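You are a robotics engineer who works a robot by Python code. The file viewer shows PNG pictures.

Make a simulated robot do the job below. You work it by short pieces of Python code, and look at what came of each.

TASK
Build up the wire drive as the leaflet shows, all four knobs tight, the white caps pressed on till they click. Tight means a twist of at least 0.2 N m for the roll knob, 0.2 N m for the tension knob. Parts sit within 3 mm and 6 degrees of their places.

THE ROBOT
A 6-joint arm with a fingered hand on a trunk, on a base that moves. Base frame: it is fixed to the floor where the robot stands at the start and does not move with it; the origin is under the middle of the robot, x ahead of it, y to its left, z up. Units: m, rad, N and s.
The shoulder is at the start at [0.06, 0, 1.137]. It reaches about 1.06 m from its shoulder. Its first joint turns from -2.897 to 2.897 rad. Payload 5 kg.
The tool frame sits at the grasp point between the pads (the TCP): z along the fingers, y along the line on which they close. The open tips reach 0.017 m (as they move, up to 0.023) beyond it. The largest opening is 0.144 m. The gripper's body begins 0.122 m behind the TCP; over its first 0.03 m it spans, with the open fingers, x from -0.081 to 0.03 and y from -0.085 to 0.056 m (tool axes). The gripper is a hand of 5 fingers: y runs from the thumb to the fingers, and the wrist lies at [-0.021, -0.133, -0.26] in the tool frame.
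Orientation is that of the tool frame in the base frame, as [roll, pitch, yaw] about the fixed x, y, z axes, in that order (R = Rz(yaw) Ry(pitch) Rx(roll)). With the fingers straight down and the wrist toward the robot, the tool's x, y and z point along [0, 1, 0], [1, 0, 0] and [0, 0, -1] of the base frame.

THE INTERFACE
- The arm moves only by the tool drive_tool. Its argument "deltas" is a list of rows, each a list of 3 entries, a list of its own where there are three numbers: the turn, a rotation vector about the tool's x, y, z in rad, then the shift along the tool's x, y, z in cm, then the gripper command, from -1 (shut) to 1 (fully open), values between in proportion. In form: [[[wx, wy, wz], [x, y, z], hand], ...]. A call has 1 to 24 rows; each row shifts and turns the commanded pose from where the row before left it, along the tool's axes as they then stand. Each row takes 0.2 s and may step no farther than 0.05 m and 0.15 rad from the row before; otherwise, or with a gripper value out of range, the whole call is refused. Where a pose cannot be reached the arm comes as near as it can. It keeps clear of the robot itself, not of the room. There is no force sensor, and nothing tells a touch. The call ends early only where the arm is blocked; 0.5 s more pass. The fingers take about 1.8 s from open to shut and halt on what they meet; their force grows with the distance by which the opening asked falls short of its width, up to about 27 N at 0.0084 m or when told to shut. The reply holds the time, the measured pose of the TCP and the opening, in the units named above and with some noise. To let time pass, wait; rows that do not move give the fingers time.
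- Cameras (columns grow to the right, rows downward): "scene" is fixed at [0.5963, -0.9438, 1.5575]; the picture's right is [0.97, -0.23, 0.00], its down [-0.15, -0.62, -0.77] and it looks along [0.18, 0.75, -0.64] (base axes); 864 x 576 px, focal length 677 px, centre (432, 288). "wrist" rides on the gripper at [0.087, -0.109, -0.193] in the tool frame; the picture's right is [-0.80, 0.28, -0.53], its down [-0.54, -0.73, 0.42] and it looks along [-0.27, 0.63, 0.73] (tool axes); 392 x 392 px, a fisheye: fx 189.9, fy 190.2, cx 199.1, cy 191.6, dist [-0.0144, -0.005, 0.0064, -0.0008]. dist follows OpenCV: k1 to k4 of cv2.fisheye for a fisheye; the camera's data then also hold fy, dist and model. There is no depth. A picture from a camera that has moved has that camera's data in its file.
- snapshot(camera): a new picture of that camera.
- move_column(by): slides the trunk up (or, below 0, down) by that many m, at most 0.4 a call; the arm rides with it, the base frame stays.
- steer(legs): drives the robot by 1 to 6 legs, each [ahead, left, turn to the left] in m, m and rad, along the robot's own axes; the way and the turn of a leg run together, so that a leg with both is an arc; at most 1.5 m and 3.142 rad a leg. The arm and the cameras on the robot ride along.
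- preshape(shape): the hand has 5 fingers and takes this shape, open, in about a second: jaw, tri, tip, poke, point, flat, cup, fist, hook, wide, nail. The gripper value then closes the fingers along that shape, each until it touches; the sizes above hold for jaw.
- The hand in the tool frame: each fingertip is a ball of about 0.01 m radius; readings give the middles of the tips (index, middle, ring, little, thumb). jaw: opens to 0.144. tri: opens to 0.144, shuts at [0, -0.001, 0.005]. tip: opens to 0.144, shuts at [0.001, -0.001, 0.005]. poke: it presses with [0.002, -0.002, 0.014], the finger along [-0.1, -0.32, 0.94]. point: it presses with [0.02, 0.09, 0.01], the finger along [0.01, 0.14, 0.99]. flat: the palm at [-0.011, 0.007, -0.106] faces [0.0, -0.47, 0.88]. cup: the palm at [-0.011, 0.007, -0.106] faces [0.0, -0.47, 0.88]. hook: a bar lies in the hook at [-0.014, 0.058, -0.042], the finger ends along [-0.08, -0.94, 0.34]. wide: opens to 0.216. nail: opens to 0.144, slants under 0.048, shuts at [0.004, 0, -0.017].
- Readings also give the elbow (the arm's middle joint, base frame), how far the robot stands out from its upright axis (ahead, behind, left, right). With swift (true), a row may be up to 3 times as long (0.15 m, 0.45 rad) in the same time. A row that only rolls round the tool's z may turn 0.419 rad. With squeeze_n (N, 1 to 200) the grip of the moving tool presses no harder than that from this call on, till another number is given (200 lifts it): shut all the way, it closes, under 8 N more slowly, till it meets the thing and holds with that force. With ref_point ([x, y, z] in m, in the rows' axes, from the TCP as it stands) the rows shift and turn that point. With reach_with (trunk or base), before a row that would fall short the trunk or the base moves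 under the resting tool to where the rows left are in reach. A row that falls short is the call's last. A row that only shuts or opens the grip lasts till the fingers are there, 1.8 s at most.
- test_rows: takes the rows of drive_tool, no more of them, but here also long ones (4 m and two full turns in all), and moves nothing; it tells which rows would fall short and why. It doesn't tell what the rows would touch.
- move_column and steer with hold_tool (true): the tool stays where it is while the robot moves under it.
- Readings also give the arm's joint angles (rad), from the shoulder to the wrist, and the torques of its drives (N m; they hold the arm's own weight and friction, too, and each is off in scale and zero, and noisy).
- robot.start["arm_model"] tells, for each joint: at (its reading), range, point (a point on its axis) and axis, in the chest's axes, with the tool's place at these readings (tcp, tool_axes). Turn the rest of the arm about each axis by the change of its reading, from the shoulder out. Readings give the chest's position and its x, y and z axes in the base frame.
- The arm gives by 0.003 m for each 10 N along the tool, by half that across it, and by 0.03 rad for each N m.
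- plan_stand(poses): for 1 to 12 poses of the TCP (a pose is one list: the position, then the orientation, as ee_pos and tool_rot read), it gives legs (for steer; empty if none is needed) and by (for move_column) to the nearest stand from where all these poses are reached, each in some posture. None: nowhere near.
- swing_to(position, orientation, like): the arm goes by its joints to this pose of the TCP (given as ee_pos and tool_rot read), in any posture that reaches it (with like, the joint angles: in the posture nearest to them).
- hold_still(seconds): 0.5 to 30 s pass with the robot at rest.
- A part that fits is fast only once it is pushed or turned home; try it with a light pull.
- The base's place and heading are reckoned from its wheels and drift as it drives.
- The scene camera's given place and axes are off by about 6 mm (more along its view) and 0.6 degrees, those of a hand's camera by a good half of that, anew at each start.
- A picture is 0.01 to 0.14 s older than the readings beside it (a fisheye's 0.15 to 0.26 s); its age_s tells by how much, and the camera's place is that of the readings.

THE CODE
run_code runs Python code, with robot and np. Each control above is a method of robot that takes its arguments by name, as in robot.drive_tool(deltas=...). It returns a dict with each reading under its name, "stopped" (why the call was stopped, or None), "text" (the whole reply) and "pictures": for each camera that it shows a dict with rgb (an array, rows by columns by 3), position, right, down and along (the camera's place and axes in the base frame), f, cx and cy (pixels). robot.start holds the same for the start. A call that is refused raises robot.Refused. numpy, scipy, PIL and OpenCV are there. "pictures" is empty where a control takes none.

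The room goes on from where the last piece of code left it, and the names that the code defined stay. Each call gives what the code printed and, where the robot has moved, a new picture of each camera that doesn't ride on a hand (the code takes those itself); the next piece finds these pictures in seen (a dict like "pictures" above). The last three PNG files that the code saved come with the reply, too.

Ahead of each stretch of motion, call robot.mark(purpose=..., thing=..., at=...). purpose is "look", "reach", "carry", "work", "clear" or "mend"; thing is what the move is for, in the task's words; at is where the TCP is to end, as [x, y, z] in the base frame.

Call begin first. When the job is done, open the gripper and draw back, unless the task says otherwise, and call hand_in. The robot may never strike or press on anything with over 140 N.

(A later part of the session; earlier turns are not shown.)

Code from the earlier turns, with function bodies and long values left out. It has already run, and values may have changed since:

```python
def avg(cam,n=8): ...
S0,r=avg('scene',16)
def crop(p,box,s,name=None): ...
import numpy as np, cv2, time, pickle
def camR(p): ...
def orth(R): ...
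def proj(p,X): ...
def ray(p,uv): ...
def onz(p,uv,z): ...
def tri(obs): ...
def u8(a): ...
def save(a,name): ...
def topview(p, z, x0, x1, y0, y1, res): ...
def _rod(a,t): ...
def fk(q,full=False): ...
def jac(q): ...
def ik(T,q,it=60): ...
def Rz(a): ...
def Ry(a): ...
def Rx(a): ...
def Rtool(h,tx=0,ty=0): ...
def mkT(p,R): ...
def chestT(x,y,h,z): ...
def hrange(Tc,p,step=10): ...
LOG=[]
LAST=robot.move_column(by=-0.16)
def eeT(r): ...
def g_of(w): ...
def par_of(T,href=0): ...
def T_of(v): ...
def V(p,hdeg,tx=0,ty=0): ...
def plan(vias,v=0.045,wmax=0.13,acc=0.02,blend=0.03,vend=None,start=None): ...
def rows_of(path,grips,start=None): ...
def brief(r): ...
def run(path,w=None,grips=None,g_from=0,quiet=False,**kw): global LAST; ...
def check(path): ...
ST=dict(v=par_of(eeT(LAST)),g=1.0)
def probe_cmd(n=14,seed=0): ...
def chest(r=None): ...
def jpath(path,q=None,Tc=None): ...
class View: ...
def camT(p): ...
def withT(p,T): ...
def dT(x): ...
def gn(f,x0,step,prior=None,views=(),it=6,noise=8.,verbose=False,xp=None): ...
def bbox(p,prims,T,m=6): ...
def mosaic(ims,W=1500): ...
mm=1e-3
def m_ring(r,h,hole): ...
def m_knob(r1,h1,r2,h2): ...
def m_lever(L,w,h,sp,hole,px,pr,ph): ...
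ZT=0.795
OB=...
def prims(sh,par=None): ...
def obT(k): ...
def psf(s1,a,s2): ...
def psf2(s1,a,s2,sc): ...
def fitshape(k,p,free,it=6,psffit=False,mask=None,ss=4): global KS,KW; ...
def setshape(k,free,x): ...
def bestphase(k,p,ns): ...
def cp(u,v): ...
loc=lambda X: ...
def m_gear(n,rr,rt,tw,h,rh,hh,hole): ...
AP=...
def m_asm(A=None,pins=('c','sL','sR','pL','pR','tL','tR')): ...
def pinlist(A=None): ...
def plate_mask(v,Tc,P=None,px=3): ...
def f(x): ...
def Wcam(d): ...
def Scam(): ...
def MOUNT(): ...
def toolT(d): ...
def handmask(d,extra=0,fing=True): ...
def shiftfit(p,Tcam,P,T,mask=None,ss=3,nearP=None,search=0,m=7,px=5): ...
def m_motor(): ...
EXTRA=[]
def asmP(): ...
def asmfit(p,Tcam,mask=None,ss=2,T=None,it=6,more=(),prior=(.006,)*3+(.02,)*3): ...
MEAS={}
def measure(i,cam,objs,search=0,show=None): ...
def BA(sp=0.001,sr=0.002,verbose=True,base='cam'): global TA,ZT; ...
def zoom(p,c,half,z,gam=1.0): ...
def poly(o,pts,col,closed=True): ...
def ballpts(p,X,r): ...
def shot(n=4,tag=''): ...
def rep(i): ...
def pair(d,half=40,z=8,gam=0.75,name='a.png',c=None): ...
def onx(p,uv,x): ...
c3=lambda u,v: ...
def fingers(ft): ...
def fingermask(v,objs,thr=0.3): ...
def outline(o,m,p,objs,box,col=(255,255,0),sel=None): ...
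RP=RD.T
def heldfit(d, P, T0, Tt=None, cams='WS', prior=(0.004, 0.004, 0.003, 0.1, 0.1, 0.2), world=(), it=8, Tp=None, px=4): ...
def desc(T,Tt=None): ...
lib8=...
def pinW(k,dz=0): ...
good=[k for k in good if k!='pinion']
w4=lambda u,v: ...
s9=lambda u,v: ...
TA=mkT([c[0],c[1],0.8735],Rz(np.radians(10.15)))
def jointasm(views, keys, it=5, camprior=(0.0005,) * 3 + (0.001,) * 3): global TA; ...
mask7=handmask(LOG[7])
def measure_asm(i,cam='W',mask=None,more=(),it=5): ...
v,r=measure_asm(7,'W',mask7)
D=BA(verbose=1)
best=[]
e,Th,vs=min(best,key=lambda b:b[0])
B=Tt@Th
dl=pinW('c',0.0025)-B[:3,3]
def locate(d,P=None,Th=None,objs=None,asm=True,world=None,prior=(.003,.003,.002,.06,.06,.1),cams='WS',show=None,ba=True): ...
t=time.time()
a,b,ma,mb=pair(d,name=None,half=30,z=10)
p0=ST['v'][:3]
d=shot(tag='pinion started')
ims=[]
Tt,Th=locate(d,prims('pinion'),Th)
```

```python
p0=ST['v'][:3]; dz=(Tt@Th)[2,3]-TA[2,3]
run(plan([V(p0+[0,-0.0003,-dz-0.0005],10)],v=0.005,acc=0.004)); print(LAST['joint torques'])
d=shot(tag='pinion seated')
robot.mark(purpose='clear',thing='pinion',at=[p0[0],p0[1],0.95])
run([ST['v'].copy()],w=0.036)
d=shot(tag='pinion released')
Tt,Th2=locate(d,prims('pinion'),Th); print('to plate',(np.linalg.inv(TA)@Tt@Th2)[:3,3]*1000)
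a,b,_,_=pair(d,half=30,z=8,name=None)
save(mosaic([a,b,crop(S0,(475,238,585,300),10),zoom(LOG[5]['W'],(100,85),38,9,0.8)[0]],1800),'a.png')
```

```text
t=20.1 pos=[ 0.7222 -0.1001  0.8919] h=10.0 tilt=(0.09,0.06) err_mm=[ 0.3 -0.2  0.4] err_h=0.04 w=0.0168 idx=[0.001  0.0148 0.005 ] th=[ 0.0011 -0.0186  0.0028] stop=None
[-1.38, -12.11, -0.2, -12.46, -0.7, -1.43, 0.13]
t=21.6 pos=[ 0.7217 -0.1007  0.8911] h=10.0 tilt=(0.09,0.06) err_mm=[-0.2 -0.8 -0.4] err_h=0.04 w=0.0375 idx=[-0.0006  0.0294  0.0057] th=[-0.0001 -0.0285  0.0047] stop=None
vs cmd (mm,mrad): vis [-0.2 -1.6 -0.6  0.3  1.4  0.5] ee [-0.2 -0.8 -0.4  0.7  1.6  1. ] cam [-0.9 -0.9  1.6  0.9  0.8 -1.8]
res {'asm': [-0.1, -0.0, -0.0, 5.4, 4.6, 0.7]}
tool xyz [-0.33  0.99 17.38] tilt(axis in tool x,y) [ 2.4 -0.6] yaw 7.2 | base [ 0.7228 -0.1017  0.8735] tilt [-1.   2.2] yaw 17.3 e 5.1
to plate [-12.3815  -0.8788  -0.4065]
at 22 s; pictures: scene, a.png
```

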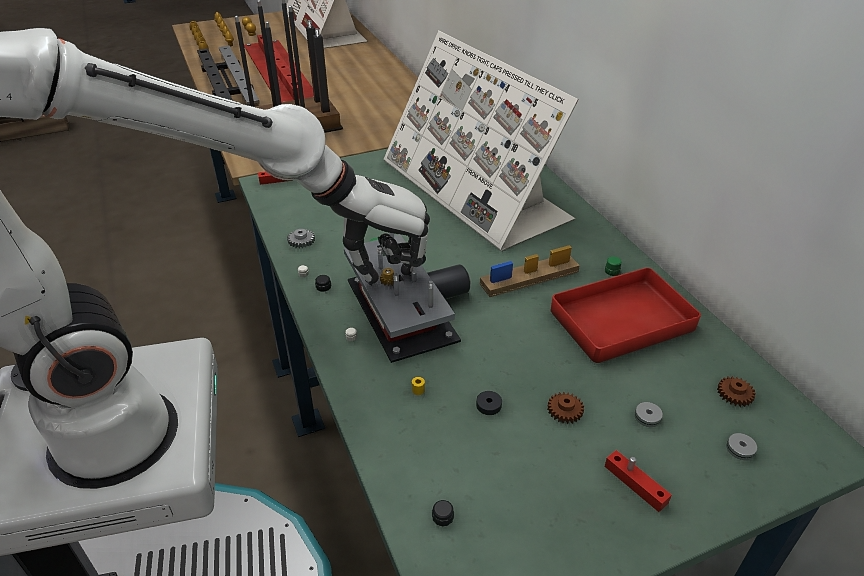

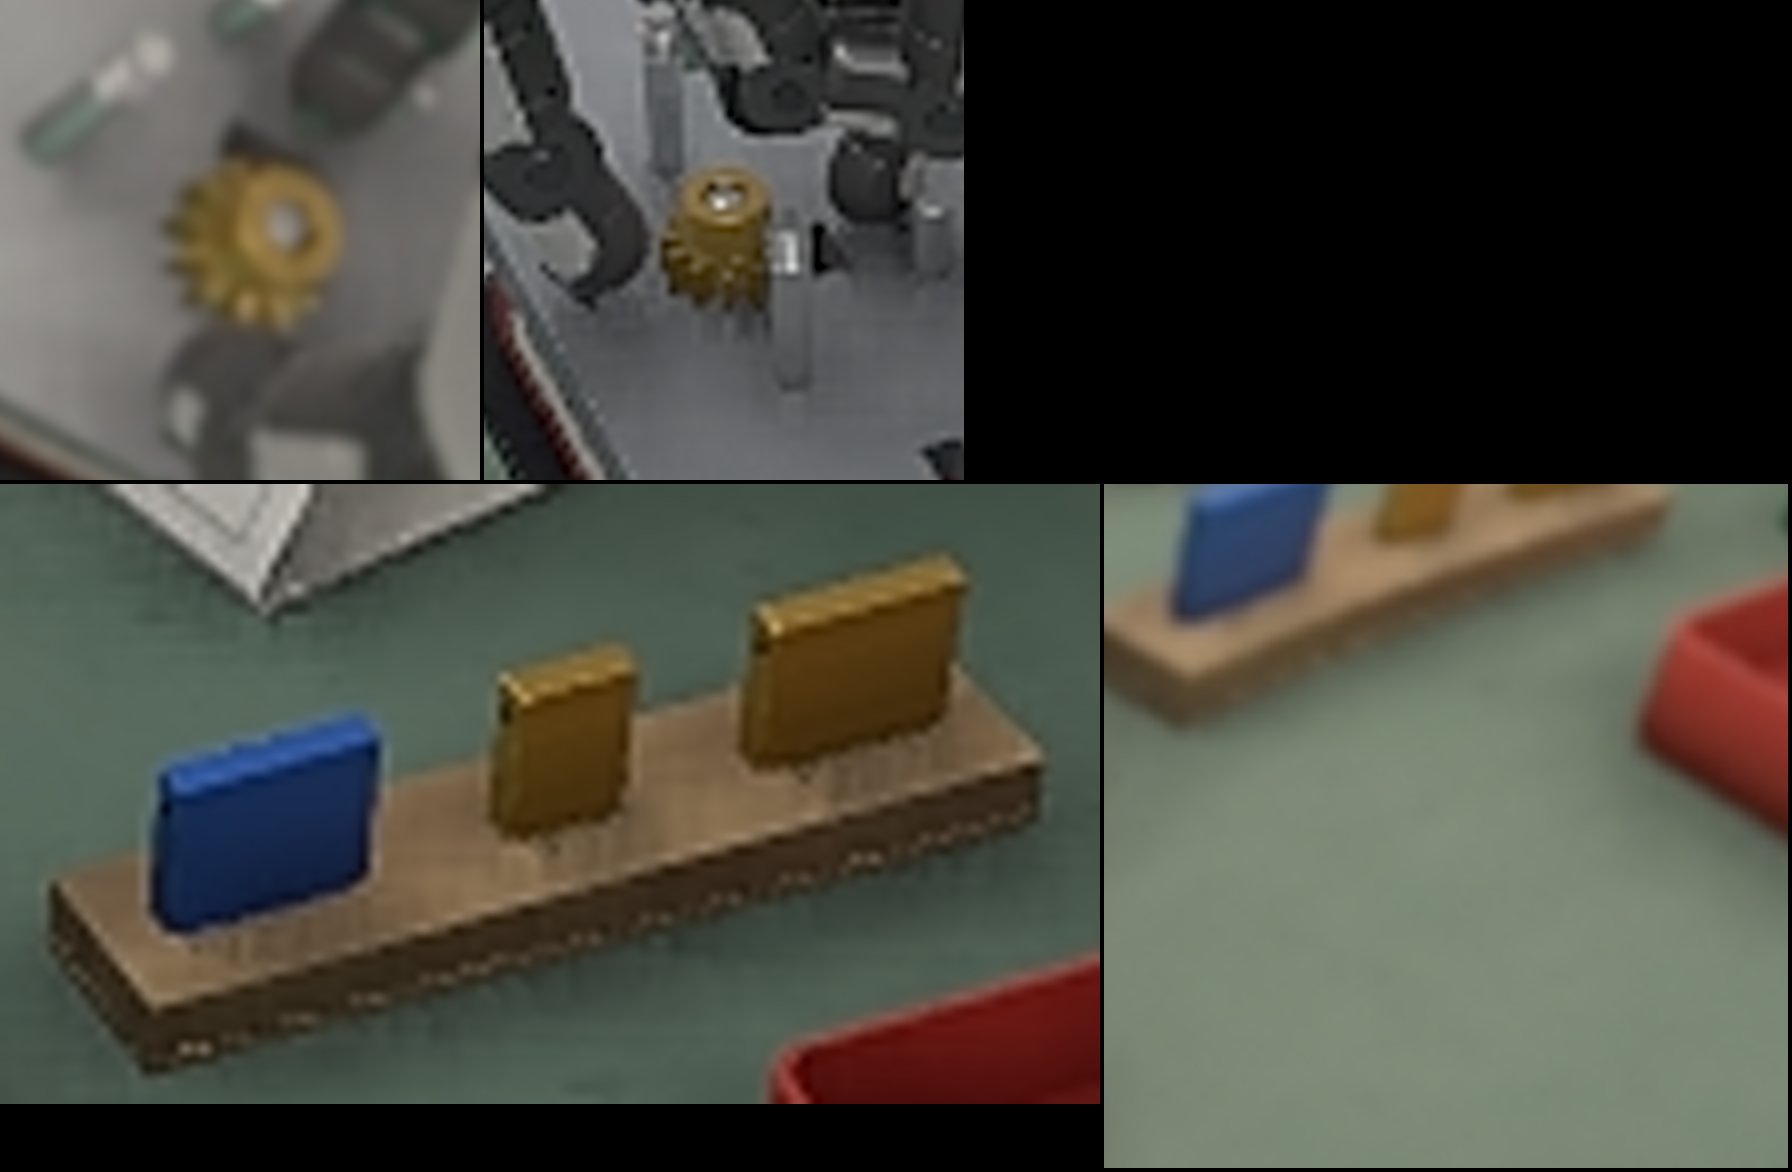

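```python
def xform(P,T,pre=''):
    out=[]; yaw=np.arctan2(T[1,0],T[0,0])
    for q in P:
        c=T[:2,:2]@np.array(q[2:4])+T[:2,3]; nm=(q[1][0]+pre+q[1][1:]) if q[1][0] in '*_' else pre+q[1]
        if q[0]=='c':
            hs=[(*(T[:2,:2]@np.array(h[:2])),h[2]) for h in (q[7] if len(q)>7 else [])]
            out.append(('c',nm,c[0],c[1],q[4]+T[2,3],q[5]+T[2,3],q[6],hs))
        else: out.append(('b',nm,c[0],c[1],q[4]+T[2,3],q[5]+T[2,3],q[6],q[7],q[8]+yaw,*q[9:]))
    return out
PLACED={}
def set_placed(k,P,T):
    PLACED[k]=(P,T); EXTRA[:]=[q for n,(P_,T_) in PLACED.items() for q in xform(P_,T_,n)]
Tp=np.linalg.inv(TA)@Tt@Th2
set_placed('pin',prims('pinion'),mkT([AP['xs']*mm,0,0],Rz(np.arctan2(Tp[1,0],Tp[0,0]))))
Sc=withT(S0,Scam()); s10=lambda u,v:(475+(u+.5)/10-.5,238+(v-484+.5)/10-.5)
Cn=np.array([onz(Sc,s10(*q),ZT+0.015) for q in [(50,888),(158,1006),(1043,755)]]); print(Cn)
c=(Cn[0]+Cn[2])/2; e=Cn[2]-Cn[1]; ya=np.arctan2(e[1],e[0]); Tr=mkT([c[0],c[1],ZT],Rz(ya)); print(np.degrees(ya),np.linalg.norm(e),np.linalg.norm(Cn[0]-Cn[1]))
for q in [(168,933),(368,882),(508,840),(625,808),(760,768),(948,716)]: print((np.linalg.inv(Tr)@np.r_[onz(Sc,s10(*q),ZT+0.015),1])[:3]*1000)
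RK=dict(L=np.linalg.norm(e)*1e3,W=np.linalg.norm(Cn[0]-Cn[1])*1e3,h=15,x1=-53,x2=2,x3=57,y=0,L1=40,L2=23,t=7.5,H=33)
def m_rack(K,skip=()):
    a={k:v*mm for k,v in K.items()}
    P=[('b','rack',0,0,0,a['h'],a['L'],a['W'],0)]
    for n,x,L in (('blue',a['x1'],a['L1']),('small',a['x2'],a['L2']),('wide',a['x3'],a['L1'])):
        if n not in skip: P.append(('b',n,x,a['y'],a['h'],a['h']+a['H'],L,a['t'],0))
    return P
VS=[];Cs=[]
for p,Tc,mk in ((S0,Scam(),None),(LOG[7]['W'],LOG[7]['Tw'],handmask(LOG[7])),(LOG[4]['W'],LOG[4]['Tw'],None),(LOG[9]['W'],LOG[9]['Tw'],handmask(LOG[9]))):
    v=View(p,bbox(withT(p,Tc),m_rack(RK),Tr,7),ss=3,mask=mk); v.near([(m_rack(RK),np.linalg.inv(Tc)@Tr)],5); VS.append(v); Cs.append(np.linalg.inv(Tc))
keys=list(RK)
def f(x):
    P=m_rack(dict(zip(keys,x[3:]))); T=mkT([x[0],x[1],ZT],Rz(x[2])); return np.concatenate([v.resid([(P,C@T),(asmP()[:1]+m_motor(),C@TA)]) for v,C in zip(VS,Cs)])
t=time.time()
x,C,e=gn(f,np.r_[c[:2],ya,list(RK.values())],np.r_[4e-4,4e-4,.004,[.4]*len(keys)],np.r_[.01,.01,.1,[4]*len(keys)],VS,it=7)
RK=dict(zip(keys,x[3:].tolist())); Tr=mkT([x[0],x[1],ZT],Rz(x[2])); print(x[:2],np.degrees(x[2]),{k:round(v,2) for k,v in RK.items()},e,time.time()-t)
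save(mosaic([v.show(4) for v in VS]),'a.png')
```

```text
[[ 0.8893 -0.0636  0.8194]
 [ 0.8981 -0.0988  0.8194]
 [ 1.0733 -0.0672  0.8194]]
10.198842157444785 0.17799159554955665 0.03628778341627259
[-77.0571  -1.1491  15.    ]
[-38.4094  -2.3842  15.    ]
[-10.0265  -1.6968  15.    ]
[13.5829 -1.8905 15.    ]
[41.6515 -1.3409 15.    ]
[80.8561 -1.5059 15.    ]
[ 0.9813 -0.0642] 9.94006065572689 {'L': 178.44, 'W': 38.85, 'h': 14.41, 'x1': -57.72, 'x2': 0.63, 'x3': 59.34, 'y': 0.06, 'L1': 38.51, 'L2': 22.86, 't': 7.83, 'H': 32.06} 4.425537586212158 16.579098224639893
at 22 s; pictures: a.png
```

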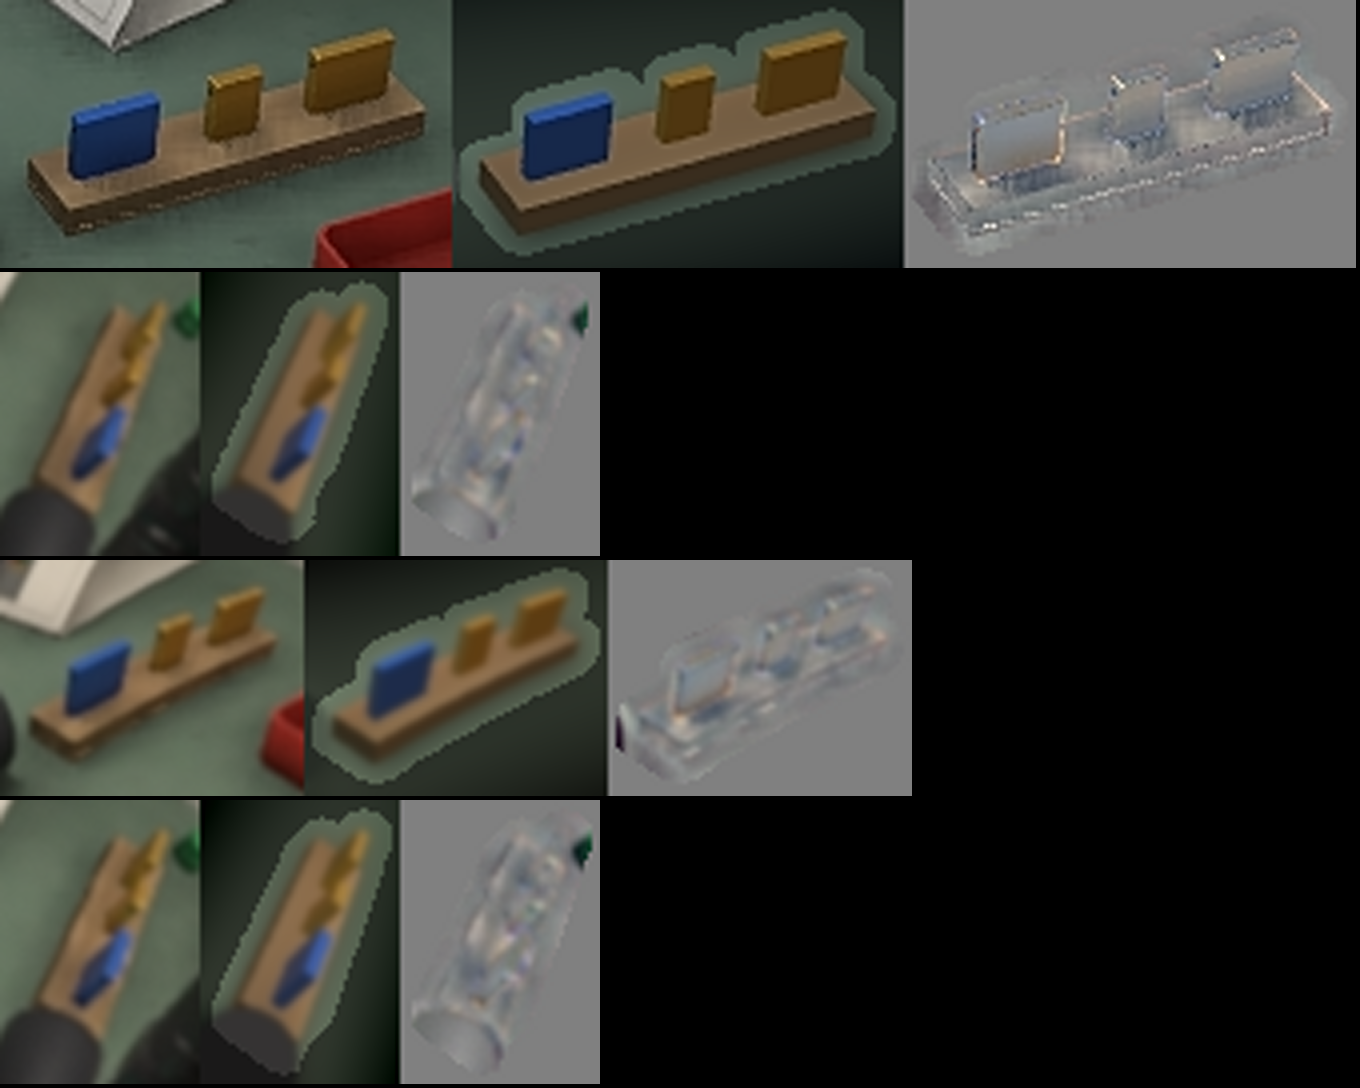

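```python
Sc=withT(S0,Scam()); W1=withT(LOG[1]['W'],LOG[1]['Tw'])
LF=[tri([(Sc,(578,98)),(W1,(390/3-.3,91/3-.3))]),tri([(Sc,(501.3,250)),(W1,(310/3-.3,267/3-.3))])]
print(LF); BL=onz(Sc,(383.5,158.3),ZT); print(BL)
LEAF=np.array([LF[1][0],BL,LF[0][0]])
lib9=r'''
def handspheres(w=None,ft=None):
    if ft is None:
        ft=np.array(LAST['fingertips']); 
        if w is not None: ft[0]=[0,w/2+0.0095,0.0055]; ft[4]=[0,-w/2-0.0105,0.004]
    F=fingers(ft)+[('k','palm',(0.012,0.045,-0.115),(0.005,-0.06,-0.17),0.025),('k','palm',(-0.055,0.03,-0.115),(-0.05,-0.06,-0.17),0.027),('k','wrist',(-0.02,-0.06,-0.17),(-0.021,-0.15,-0.28),0.05),('k','cam',(0.087,-0.108,-0.2),(0.06,-0.12,-0.21),0.035)]
    C=[];Rr=[];N=[]
    for _,n,a,b,r in F:
        a=np.array(a);b=np.array(b)
        for t in np.linspace(0,1,max(2,int(np.linalg.norm(b-a)/0.004))): C.append(a+(b-a)*t);Rr.append(r);N.append(n)
    return np.array(C),np.array(Rr),N
def sdf(q,X):
    d=X[:,:2]-np.array(q[2:4]); dz=np.maximum(q[4]-X[:,2],X[:,2]-q[5])
    if q[0]=='c': a=np.stack([np.hypot(d[:,0],d[:,1])-q[6],dz],1)
    else:
        c,s=np.cos(q[8]),np.sin(q[8]); a=np.stack([np.abs(c*d[:,0]+s*d[:,1])-q[6]/2,np.abs(-s*d[:,0]+c*d[:,1])-q[7]/2,dz],1)
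    return np.linalg.norm(np.maximum(a,0),axis=1)+np.minimum(a.max(1),0)
TAKEN=set()
def clearance(path,w=None,skip=(),top=4,held=None,ft=None):
    C,Rr,N=handspheres(w,ft); res={}
    if held is not None:
        for c,r in held: C=np.vstack([C,c]); Rr=np.r_[Rr,r]; N=N+['held']
    W=[([q for q in m_asm()+EXTRA if q[1][0]!='*']+[('b','motor',0.095,0,-0.07,-0.014,0.085,0.054,0)],TA),(m_rack(RK,TAKEN),Tr),([('b','tray',1.108,-0.193,0,0.032,0.215,0.165,np.radians(9.5))],mkT([0,0,ZT],np.eye(3)))]
    W+=[([(q[0],k)+tuple(q[2:]) for q in prims(o[0]) if q[1][0]!='*'],obT(k)) for k,o in OB.items() if k not in TAKEN]
    e1=LEAF[1]-LEAF[0]; e2=LEAF[2]-LEAF[0]; L1=np.linalg.norm(e1); e1=e1/L1; L2=np.linalg.norm(e2); e2=e2-e1*(e1@e2); e2/=np.linalg.norm(e2)
    W.append(([('b','leaflet',L1/2,L2/2,-0.003,0.003,L1,L2,0)],mkT(LEAF[0],np.stack([e1,e2,np.cross(e1,e2)],1))))
    W.append(([('b','table',0.9,0,-0.03,0,1.2,2,0)],mkT([0,0,ZT],np.eye(3))))
    for j,x in enumerate(path):
        T=T_of(x)
        for P,To in W:
            M=np.linalg.inv(To)@T; X=C@M[:3,:3].T+M[:3,3]
            for q in P:
                if q[1] in skip: continue
                s=sdf(q,X)-Rr; k=int(s.argmin())
                if q[1] not in res or s[k]<res[q[1]][0]: res[q[1]]=(s[k],N[k],j)
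    return [(k,round(float(v[0])*1000,1),v[1],v[2]) for k,v in sorted(res.items(),key=lambda kv:kv[1][0])[:top]]
def dense(path,n=3):
    P=np.array([ST['v']]+list(path)); t=np.linspace(0,len(P)-1,(len(P)-1)*n+1)
    return np.stack([np.interp(t,np.arange(len(P)),P[:,j]) for j in range(6)],1)
def grasp_pose(X,h,tx=0,ty=0,c=(0.0005,0,0.004)):
    R=Rtool(*np.radians([h,tx,ty])); return V(np.array(X)-R@np.array(c),h,tx,ty)
def up(v,dz): o=np.array(v,float); o[2]+=dz; return o
'''
open('lib9.py','w').write(lib9); exec(lib9); TAKEN.add('pinion')
def guideT(k): return Tr@mkT([RK[{'blue':'x1','small':'x2','wide':'x3'}[k]]*mm,0,RK['h']*mm],np.eye(3))
hr=np.degrees(np.arctan2(Tr[1,0],Tr[0,0]))
for k,ty in (('blue',0),('small',0),('wide',-15)):
    g=grasp_pose(guideT(k)[:3,3]+[0,0,0.023],hr+90,-2,ty); print(k,g,clearance([g,up(g,0.05)],w=0.024,skip=(k,)))
g=grasp_pose(guideT('blue')[:3,3]+[0,0,0.023],hr+90,-2,0); p0=ST['v']
path=plan([up(p0,0.06),V([0.86,-0.085,0.95],70),up(g,0.06),up(g,0.02)],blend=0.035)
print(len(path),clearance(dense(path),w=0.03)); print(check(path))
```

```text
[(array([1.0955, 0.0785, 1.0675]), [array([-0.03,  0.55]), array([ 0.02, -0.18])]), (array([0.9559, 0.0174, 0.8122]), [array([ 0.15, -0.6 ]), array([-0.01,  0.24])])]
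[0.8059 0.423  0.8044]
blue [ 0.9249 -0.0743  0.8458  1.7443 -0.0349  0.    ] [('rack', 13.3, 'F_t0', 0), ('table', 27.7, 'F_t0', 0), ('small', 39.1, 'F_c', 0), ('motor', 43.2, 'F_i1', 0)]
small [ 0.9824 -0.0642  0.8458  1.7443 -0.0349  0.    ] [('rack', 13.3, 'F_t0', 0), ('table', 27.7, 'F_t0', 0), ('tray', 28.1, 'F_t2', 0), ('wide', 32.7, 'F_t0', 0)]
wide [ 1.0392 -0.0542  0.8458  1.7443 -0.0349 -0.2618] [('rack', 13.5, 'F_t0', 0), ('table', 27.9, 'F_t0', 0), ('tray', 27.9, 'F_t2', 0), ('leaflet', 37.4, 'F_i2', 0)]
16 [('plate', 4.6, 'F_t0', 0), ('pinbody', 4.7, 'F_t0', 0), ('pinhub', 5.0, 'F_t0', 0), ('_pL', 5.3, 'F_i0', 0)]
every row is in reach
fingertips at the last pose, as now bent (base frame): [[0.92, -0.045, 0.861], [0.939, -0.082, 0.936], [0.962, -0.082, 0.946], [0.978, -0.081, 0.954], [0.93, -0.102, 0.861]]
at 22 s; pictures: scene
```

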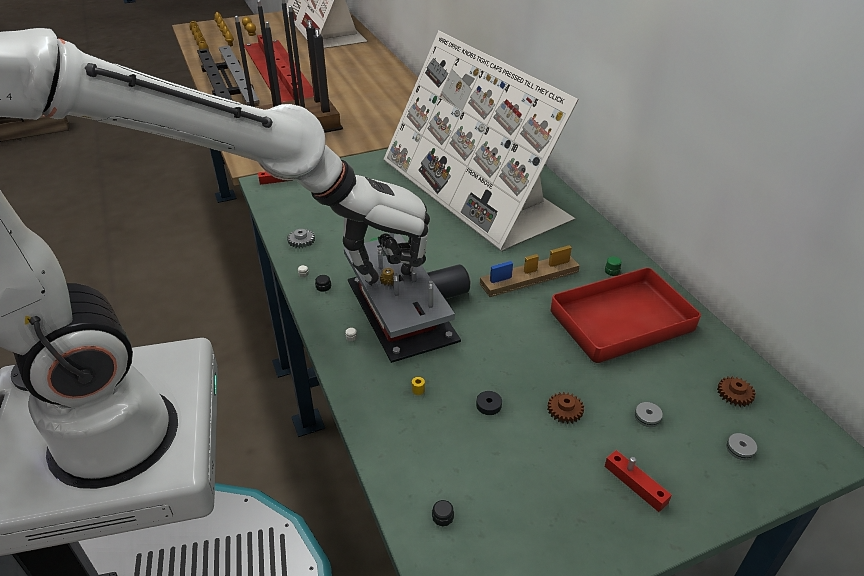

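```python
ha=np.degrees(np.arctan2(TA[1,0],TA[0,0]))
def A2W(x,y,z): return (TA@np.array([x*mm,y*mm,z*mm,1]))[:3]
GL={'blue':RK['L1'],'small':RK['L2'],'wide':RK['L1']}; GY={'blue':AP['yg'],'small':0,'wide':-AP['yg']}
for k in ('blue','small','wide'):
    for zp in (24,):
        g=grasp_pose(guideT(k)[:3,3]+[0,0,zp*mm],hr,-1.5,0); print(k,'pick',clearance([g,up(g,0.01),up(g,0.02)],w=GL[k]*mm+0.007,skip=(k,)))
        for hh in (ha+90,ha-90):
            g=grasp_pose(A2W(AP['xg'],GY[k],zp),hh,-1.5,0); print('   place',round(hh),clearance([g,up(g,0.01),up(g,0.02)],w=GL[k]*mm+0.007,skip=(k,)))
    TAKEN.add(k)
TAKEN-= {'blue','small','wide'}
```

```text
blue pick [('motor', -3.7, 'F_t2', 0), ('small', 2.3, 'F_i0', 0), ('rack', 14.2, 'F_t0', 0), ('table', 28.6, 'F_t0', 0)]
   place 100 [('_tsL', 5.4, 'F_t2', 0), ('_sL', 6.6, 'F_t1', 0), ('plate', 14.2, 'F_t0', 0), ('_ttL', 18.3, 'F_c', 0)]
   place -80 [('_tsL', 7.9, 'F_i1', 0), ('_sL', 9.5, 'F_i0', 0), ('plate', 14.2, 'F_t0', 0), ('_tL', 21.9, 'F_t0', 0)]
small pick [('wide', 1.8, 'F_i0', 0), ('rack', 14.4, 'F_t0', 0), ('table', 28.8, 'F_t0', 0), ('tray', 53.9, 'F_c', 0)]
   place 100 [('_tsR', 5.5, 'F_t2', 0), ('_tsL', 5.8, 'F_i1', 0), ('_sR', 6.7, 'F_t1', 0), ('_pR', 7.5, 'F_t0', 0)]
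   place -80 [('_tsL', 4.6, 'F_t2', 0), ('_sL', 5.7, 'F_t1', 0), ('_tsR', 7.3, 'F_i1', 0), ('_pL', 8.3, 'F_t0', 0)]
wide pick [('rack', 14.2, 'F_t0', 0), ('table', 28.6, 'F_t0', 0), ('gknobR', 53.6, 'F_i0', 0), ('tray', 54.1, 'F_c', 0)]
   place 100 [('_tsR', 6.4, 'F_i1', 0), ('_sR', 9.0, 'F_i0', 0), ('plate', 14.2, 'F_t0', 0), ('_ttR', 20.2, 'F_c', 0)]
   place -80 [('_tsR', 4.6, 'F_t2', 0), ('_sR', 5.7, 'F_t1', 0), ('plate', 14.2, 'F_t0', 0), ('_pR', 23.6, 'F_t1', 0)]
at 22 s; pictures: none, as the robot has not moved
```

```python
RM=mkT([0,0,0],Ry(np.pi/2))  # cylinder z -> asm x
VS=[];Cs=[]
def motorP(x): return [('c','_mot',0,0,0.04,x[0],x[1])],TA@mkT([0,x[3],x[2]],Ry(np.pi/2))
x0=[0.135,0.026,-0.042,0]
for p,Tc,mk in ((S0,Scam(),None),(LOG[7]['W'],LOG[7]['Tw'],handmask(LOG[7])),(LOG[4]['W'],LOG[4]['Tw'],None)):
    P,T=motorP(x0); v=View(p,bbox(withT(p,Tc),P,T,9),ss=3,mask=mk); v.near([(P,np.linalg.inv(Tc)@T)],7); VS.append(v); Cs.append(np.linalg.inv(Tc))
def f(x):
    P,T=motorP(x); return np.concatenate([v.resid([(P,C@T),(m_asm(),C@TA),(m_rack(RK),C@Tr)]) for v,C in zip(VS,Cs)])
x,C,e=gn(f,x0,[6e-4]*4,[.02,.005,.01,.002],VS,it=10); print(x,e)
d=LOG[5]; Ti=np.linalg.inv(d['Tw']@np.linalg.inv(MOUNT())); C=np.linalg.inv(Ti@Scam())
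o,m=zoom(d['S'],(495,455),40,8,0.6); outline(o,m,d['S'],[(fingers(d['rd']['fingertips']),C)],(455,415,535,495))
d=LOG[8]; Ti=np.linalg.inv(d['Tw']@np.linalg.inv(MOUNT())); C=np.linalg.inv(Ti@Scam())
o2,m=zoom(d['S'],(385,245),40,8,0.6); outline(o2,m,d['S'],[(fingers(d['rd']['fingertips']),C)],(345,205,425,285))
save(mosaic([v.show(3) for v in VS]+[o,o2],1400),'a.png')
```

```text
[ 0.1251  0.0252 -0.041   0.0012] 4.252378940582275
at 22 s; pictures: a.png
```

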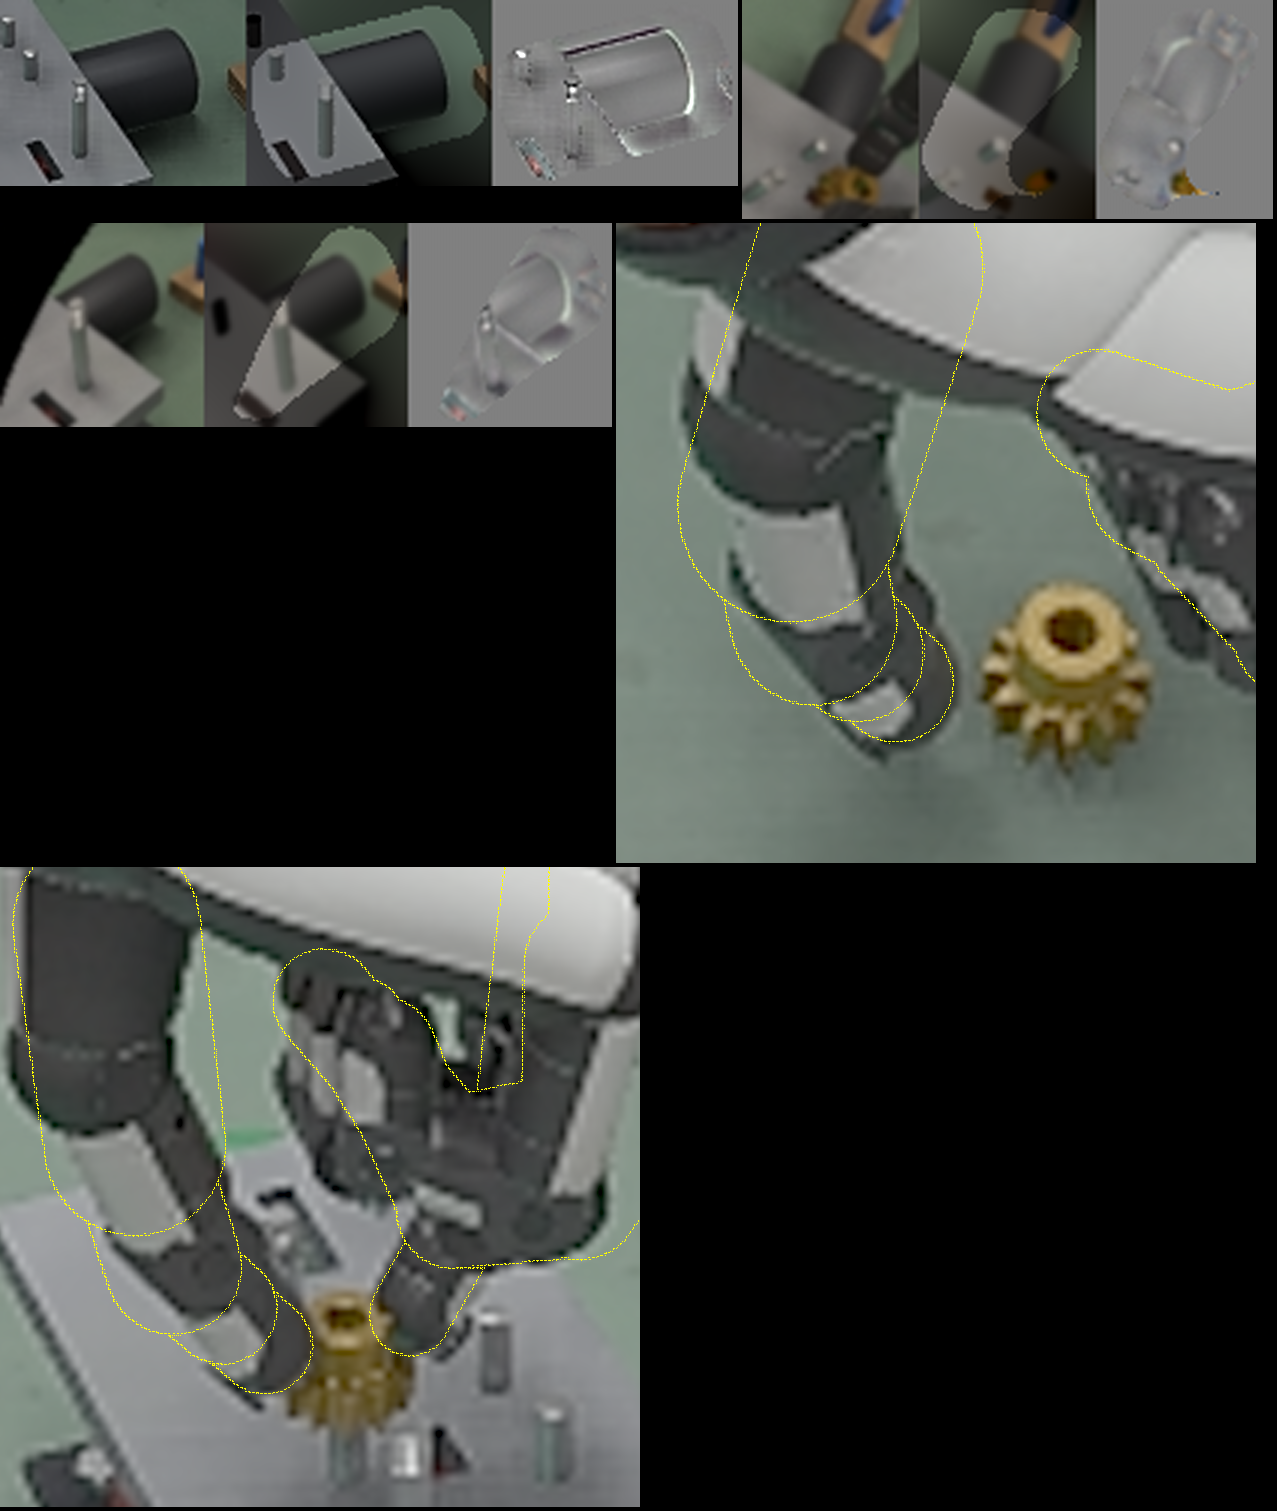

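```python
lib8=lib8.replace("('k','F_t2',IP,MC,0.013),('k','F_t3',MC,np.array([0.003,-0.04,-0.10]),0.017)","('k','F_t2',IP,MC,0.0112),('k','F_t3',MC+[0,0,-0.005],np.array([0.003,-0.04,-0.10]),0.0155),('k','F_tn',T+[0,-0.003,0.0095],T+0.012*u(-a)+[0,-0.007,0.005],0.0025),('k','F_in',I+[0,0.004,0.007],I+0.01*u(b)+[0,0.0065,0.004],0.002)")
lib8=lib8.replace("(-0.014,0.020,-0.044)","(-0.014,0.008,-0.046)").replace("(-0.037,0.012,-0.053)","(-0.037,0.004,-0.055)")
exec(lib8); open('lib8.py','w').write(lib8)
lib9=lib9.replace("('b','motor',0.095,0,-0.07,-0.014,0.085,0.054,0)","('b','motor',0.085,0,-0.07,-0.0155,0.081,0.052,0)").replace("TAKEN=set()","")
exec(lib9); open('lib9.py','w').write(lib9)
def m_motor(): return [('k','motor',(0.05,0.001,-0.041),(0.106,0.001,-0.041),0.0255)]
g=grasp_pose(guideT('blue')[:3,3]+[0,0,24*mm],hr,-1.5,0); p0=ST['v']
print(clearance([g],w=0.046,skip=('blue',)))
path=plan([up(p0,0.055),up(g,0.09),up(g,0.028)],blend=0.04,v=0.035,acc=0.012)
print(len(path),clearance(dense(path),w=0.046))
robot.mark(purpose='reach',thing='blue guide',at=g[:3].tolist())
run(path,w=0.046,g_from=3)
d=shot(tag='over blue')
def rackfit(d,cam='W'):
    Tc=d['Tw'] if cam=='W' else Scam(); P=m_rack(RK,TAKEN); p=d[cam]; Tt=d['Tw']@np.linalg.inv(MOUNT())
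    v=View(p,bbox(withT(p,Tc),P,Tr,7),ss=3,mask=handmask(d,fing=False) if cam=='W' else None); C=np.linalg.inv(Tc)
    oth=[(fingers(d['rd']['fingertips']),C@Tt),(m_motor()+m_asm()[:1],C@TA)]
    v.wt*=fingermask(v,[(P,C@Tr)]+oth,0.15); v.near([(P,C@Tr)],5)
    x,Cv,e=gn(lambda x:v.resid([(P,C@Tr@mkT(x[:3],Rz(x[3])))]+oth),np.zeros(4),[4e-4]*3+[.004],[.003,.003,.001,.01],[v],it=5)
    return x,v
Tt,_=locate(d,asm=False)
x,v=rackfit(d); print('rack shift',x*1000)
a,b,_,_=pair(d,half=45,z=6,name=None); save(mosaic([a,b,v.show(3)],1200),'a.png')
```

```text
[('small', 1.6, 'F_in', 0), ('motor', 8.3, 'F_t2', 0), ('rack', 11.7, 'F_tn', 0), ('table', 25.8, 'F_tn', 0)]
11 [('plate', 1.9, 'F_tn', 0), ('_pL', 2.7, 'F_i0', 0), ('_pR', 5.8, 'F_i0', 0), ('pinbody', 13.2, 'F_t0', 0)]
t=25.0 pos=[ 0.9246 -0.0741  0.8727] h=10.2 tilt=(-1.52,0.06) err_mm=[ 0.2  0.6 -2.1] err_h=0.21 w=0.0439 idx=[-0.0002  0.0335  0.0057] th=[ 0.     -0.0341  0.0037] stop=None
vs cmd (mm,mrad): vis [ 0.1  0.1 -0.6  0.1 -0.2  1.2] ee [ 0.2  0.6 -2.1  3.7 -0.4  1. ] cam [-1.8 -0.2 -0.8  3.  -1.6  2.8]
res {}
rack shift [ 0.4173  1.2572  1.3839 -0.7158]
at 25 s; pictures: scene, a.png
```

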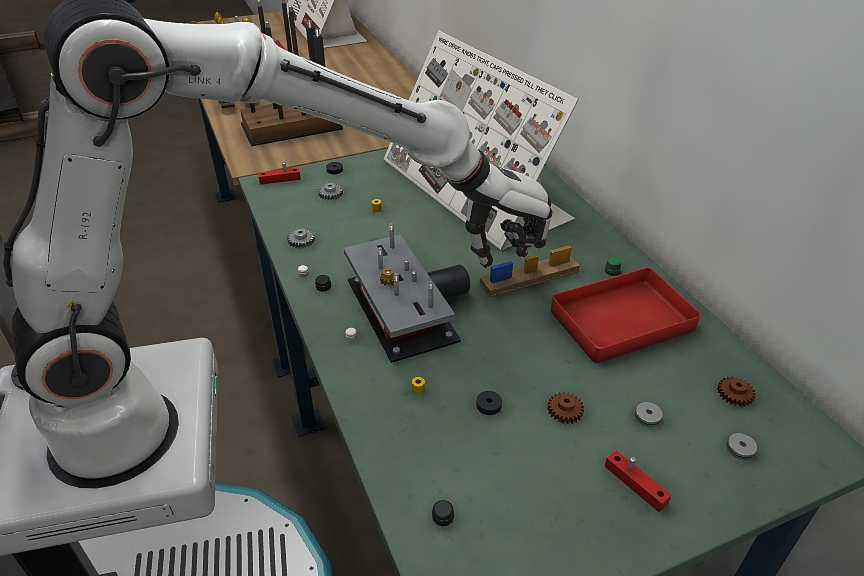

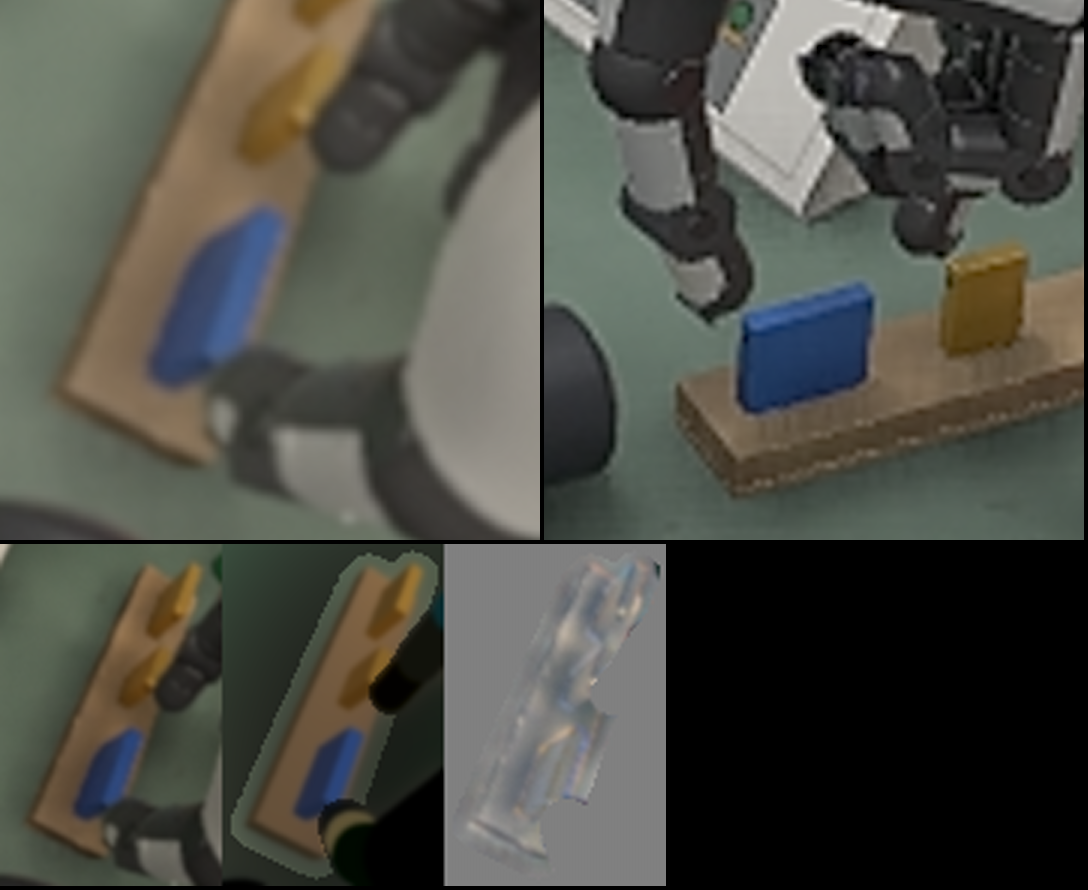

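```python
def overlay(d,objs,Tt=None,half=36,z=9,gam=0.7,c=None):
    Tt=d['Tw']@np.linalg.inv(MOUNT()) if Tt is None else Tt
    X=(Tt@np.array([0,0,0.015,1]))[:3] if c is None else np.array(c); out=[]
    for cam,Tc in (('W',Tt@MOUNT()),('S',Scam())):
        uv=proj(withT(d[cam],Tc),X); o,m=zoom(d[cam],uv,half,z,gam); C=np.linalg.inv(Tc)
        outline(o,m,d[cam],[(P,C@T) for P,T in objs],(*(uv-half-1),*(uv+half+1))); out.append(o)
    return out
xs,v=rackfit(d,'S'); print(xs*1000)
save(mosaic(overlay(d,[(fingers(d['rd']['fingertips']),Tt),(m_rack(RK),Tr)],half=36,z=10)),'a.png')
```

```text
[-0.4832 -0.5861  0.4836 -0.328 ]
at 25 s; pictures: a.png
```

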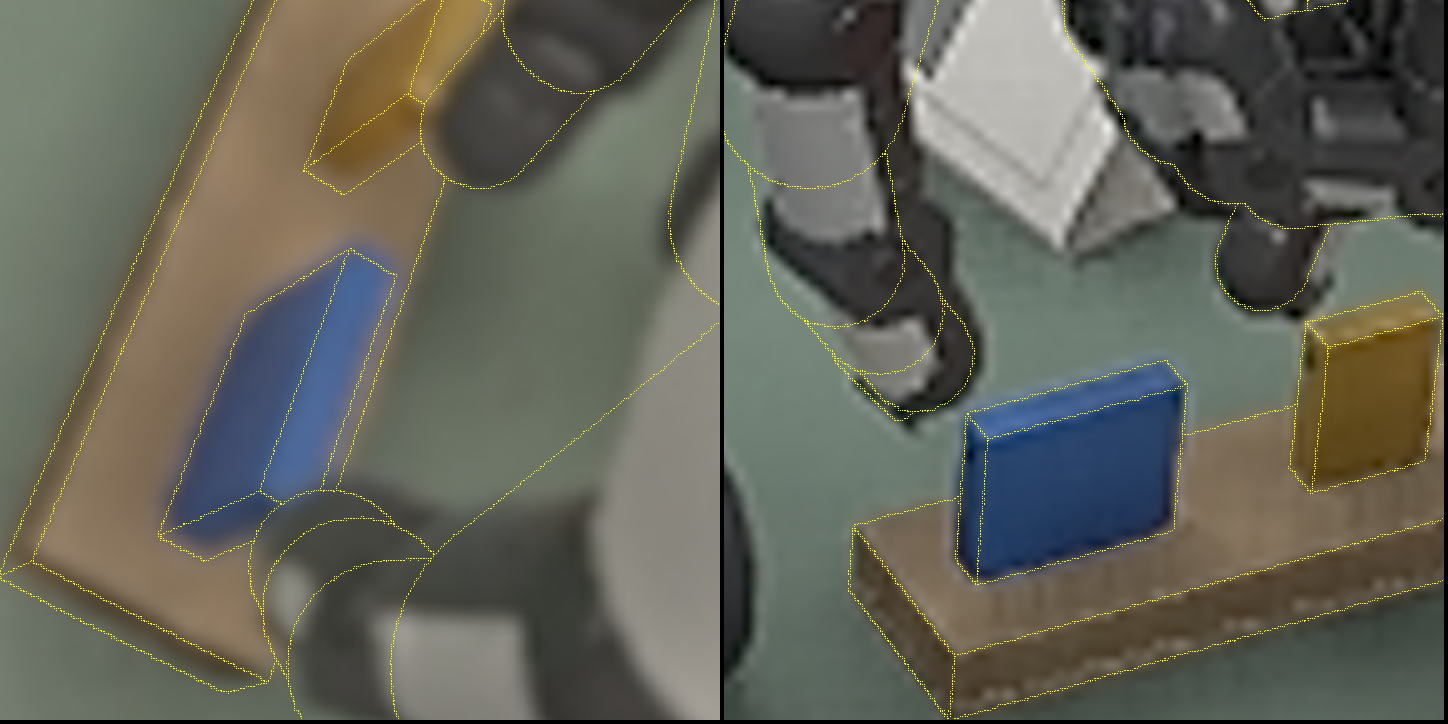

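```python
def rack_off(d):
    x,v=rackfit(d); e=Tr[:3,:3].T@(d['Tw'][:3,3]-(Tt_of(d)@np.array([0,0,.04,1]))[:3]); return x[:3]-e*x[2]/e[2]
def Tt_of(d): return d['Tw']@np.linalg.inv(MOUNT())
def arm_err(d): return Tt_of(d)[:3,3]-d['cmd'][:3]
off=rack_off(d); print(off*1000,arm_err(d)*1000)
X=guideT('blue')[:3,3]+Tr[:3,:3]@off+[0,0,25*mm]-arm_err(d)*[1,1,0]
g=grasp_pose(X,hr,-1.5,0,c=(-0.0007,0.0023,0.004)); print(g,ST['v'])
run(plan([up(g,0.02),g],v=0.012,acc=0.006,blend=0.005)); print(LAST['joint torques'])
d0=shot(tag='around blue')
run([ST['v'].copy()],w=0,squeeze_n=12); print(LAST['joint torques'])
d=shot(tag='blue gripped')
a0,b0,_,_=pair(d0,half=32,z=7,name=None); a,b,_,_=pair(d,half=32,z=7,name=None); save(mosaic([a0,b0,a,b],1000),'a.png')
```

```text
[1.092  0.7553 0.    ] [ 0.0847  0.1181 -0.5635]
[ 0.9228 -0.0731  0.8478  0.1735 -0.0262  0.    ] [ 0.9244 -0.0747  0.8748  0.1735 -0.0262  0.    ]
t=26.3 pos=[ 0.923  -0.0726  0.8484] h=10.0 tilt=(-1.41,0.06) err_mm=[0.2 0.5 0.6] err_h=0.10 w=0.0439 idx=[-0.0002  0.0335  0.0057] th=[ 0.     -0.0341  0.0037] stop=None
[-2.09, -27.61, -0.19, -13.51, -0.41, -1.85, 0.28]
t=27.6 pos=[ 0.923  -0.0726  0.8485] h=10.0 tilt=(-1.41,0.06) err_mm=[0.2 0.5 0.7] err_h=0.10 w=0.0364 idx=[0.0007 0.0254 0.006 ] th=[-0.0001 -0.0298  0.0039] stop=None
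[-2.25, -27.12, -0.29, -13.68, -0.43, -1.85, 0.27]
at 28 s; pictures: scene, a.png
```

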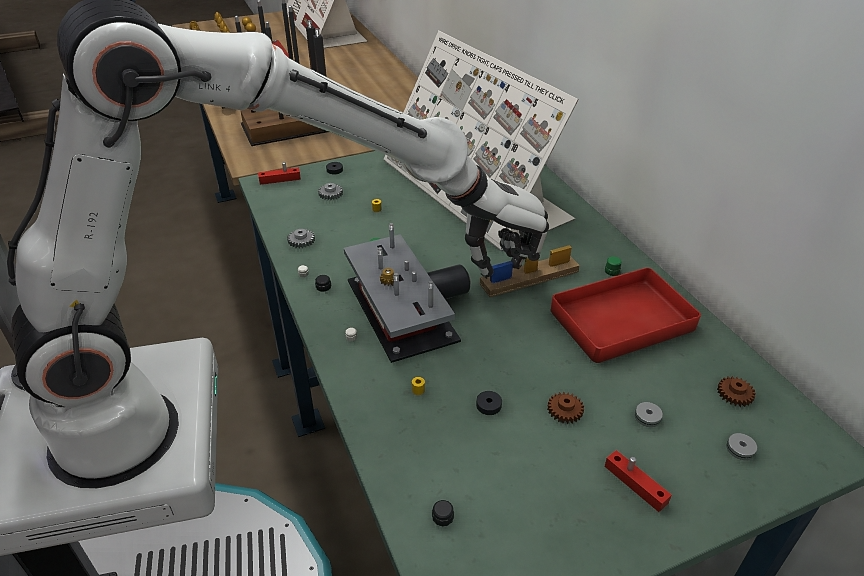

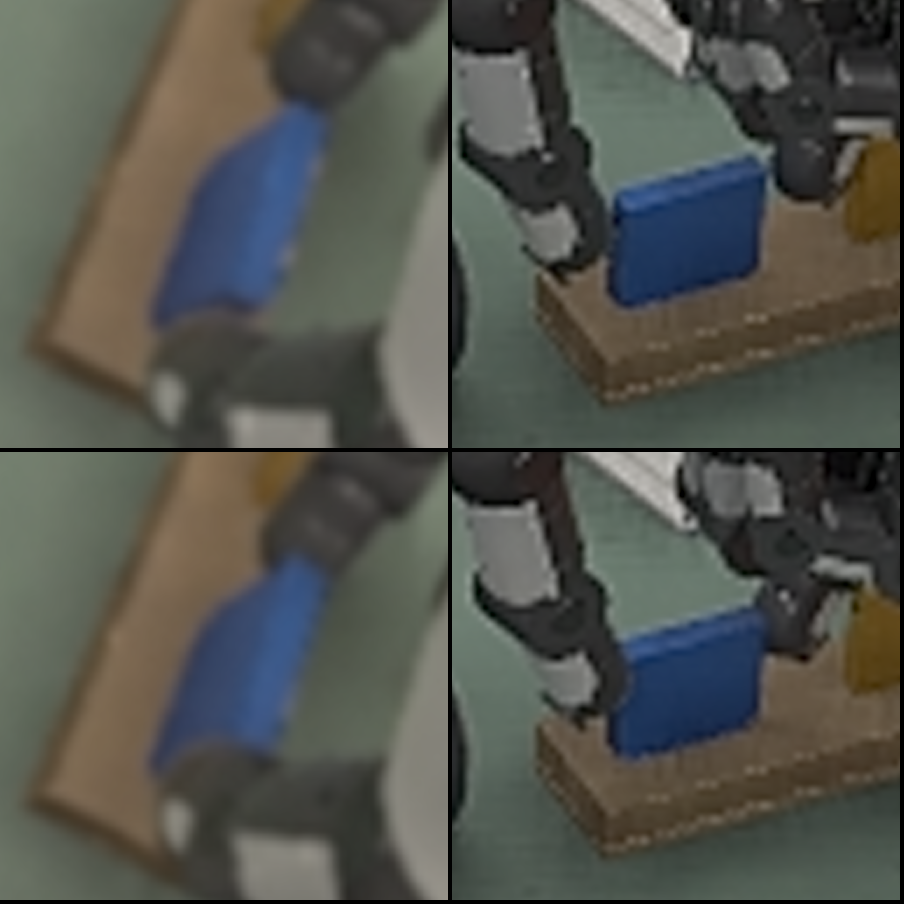

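```python
tg=A2W(AP['xg'],GY['blue'],29)
robot.mark(purpose='carry',thing='blue guide',at=tg.tolist())
Th=np.linalg.inv(T_of(ST['v']))@mkT(X-[0,0,25*mm],Tr[:3,:3])
run(plan([up(ST['v'],0.04)],v=0.012,acc=0.004)); TAKEN.add('blue')
d=shot(tag='blue lifted')
a,b,_,_=pair(d,half=32,z=10,name=None,c=ST['v'][:3]-[0,0,0.025]); save(mosaic([a,b],1400),'a.png')
```

```text
t=29.3 pos=[ 0.924  -0.0722  0.8881] h=10.1 tilt=(-1.52,0.06) err_mm=[1.2 0.9 0.3] err_h=0.16 w=0.0346 idx=[-0.0005  0.0258  0.0056] th=[-0.0001 -0.0298  0.0039] stop=None
at 29 s; pictures: scene, a.png
```

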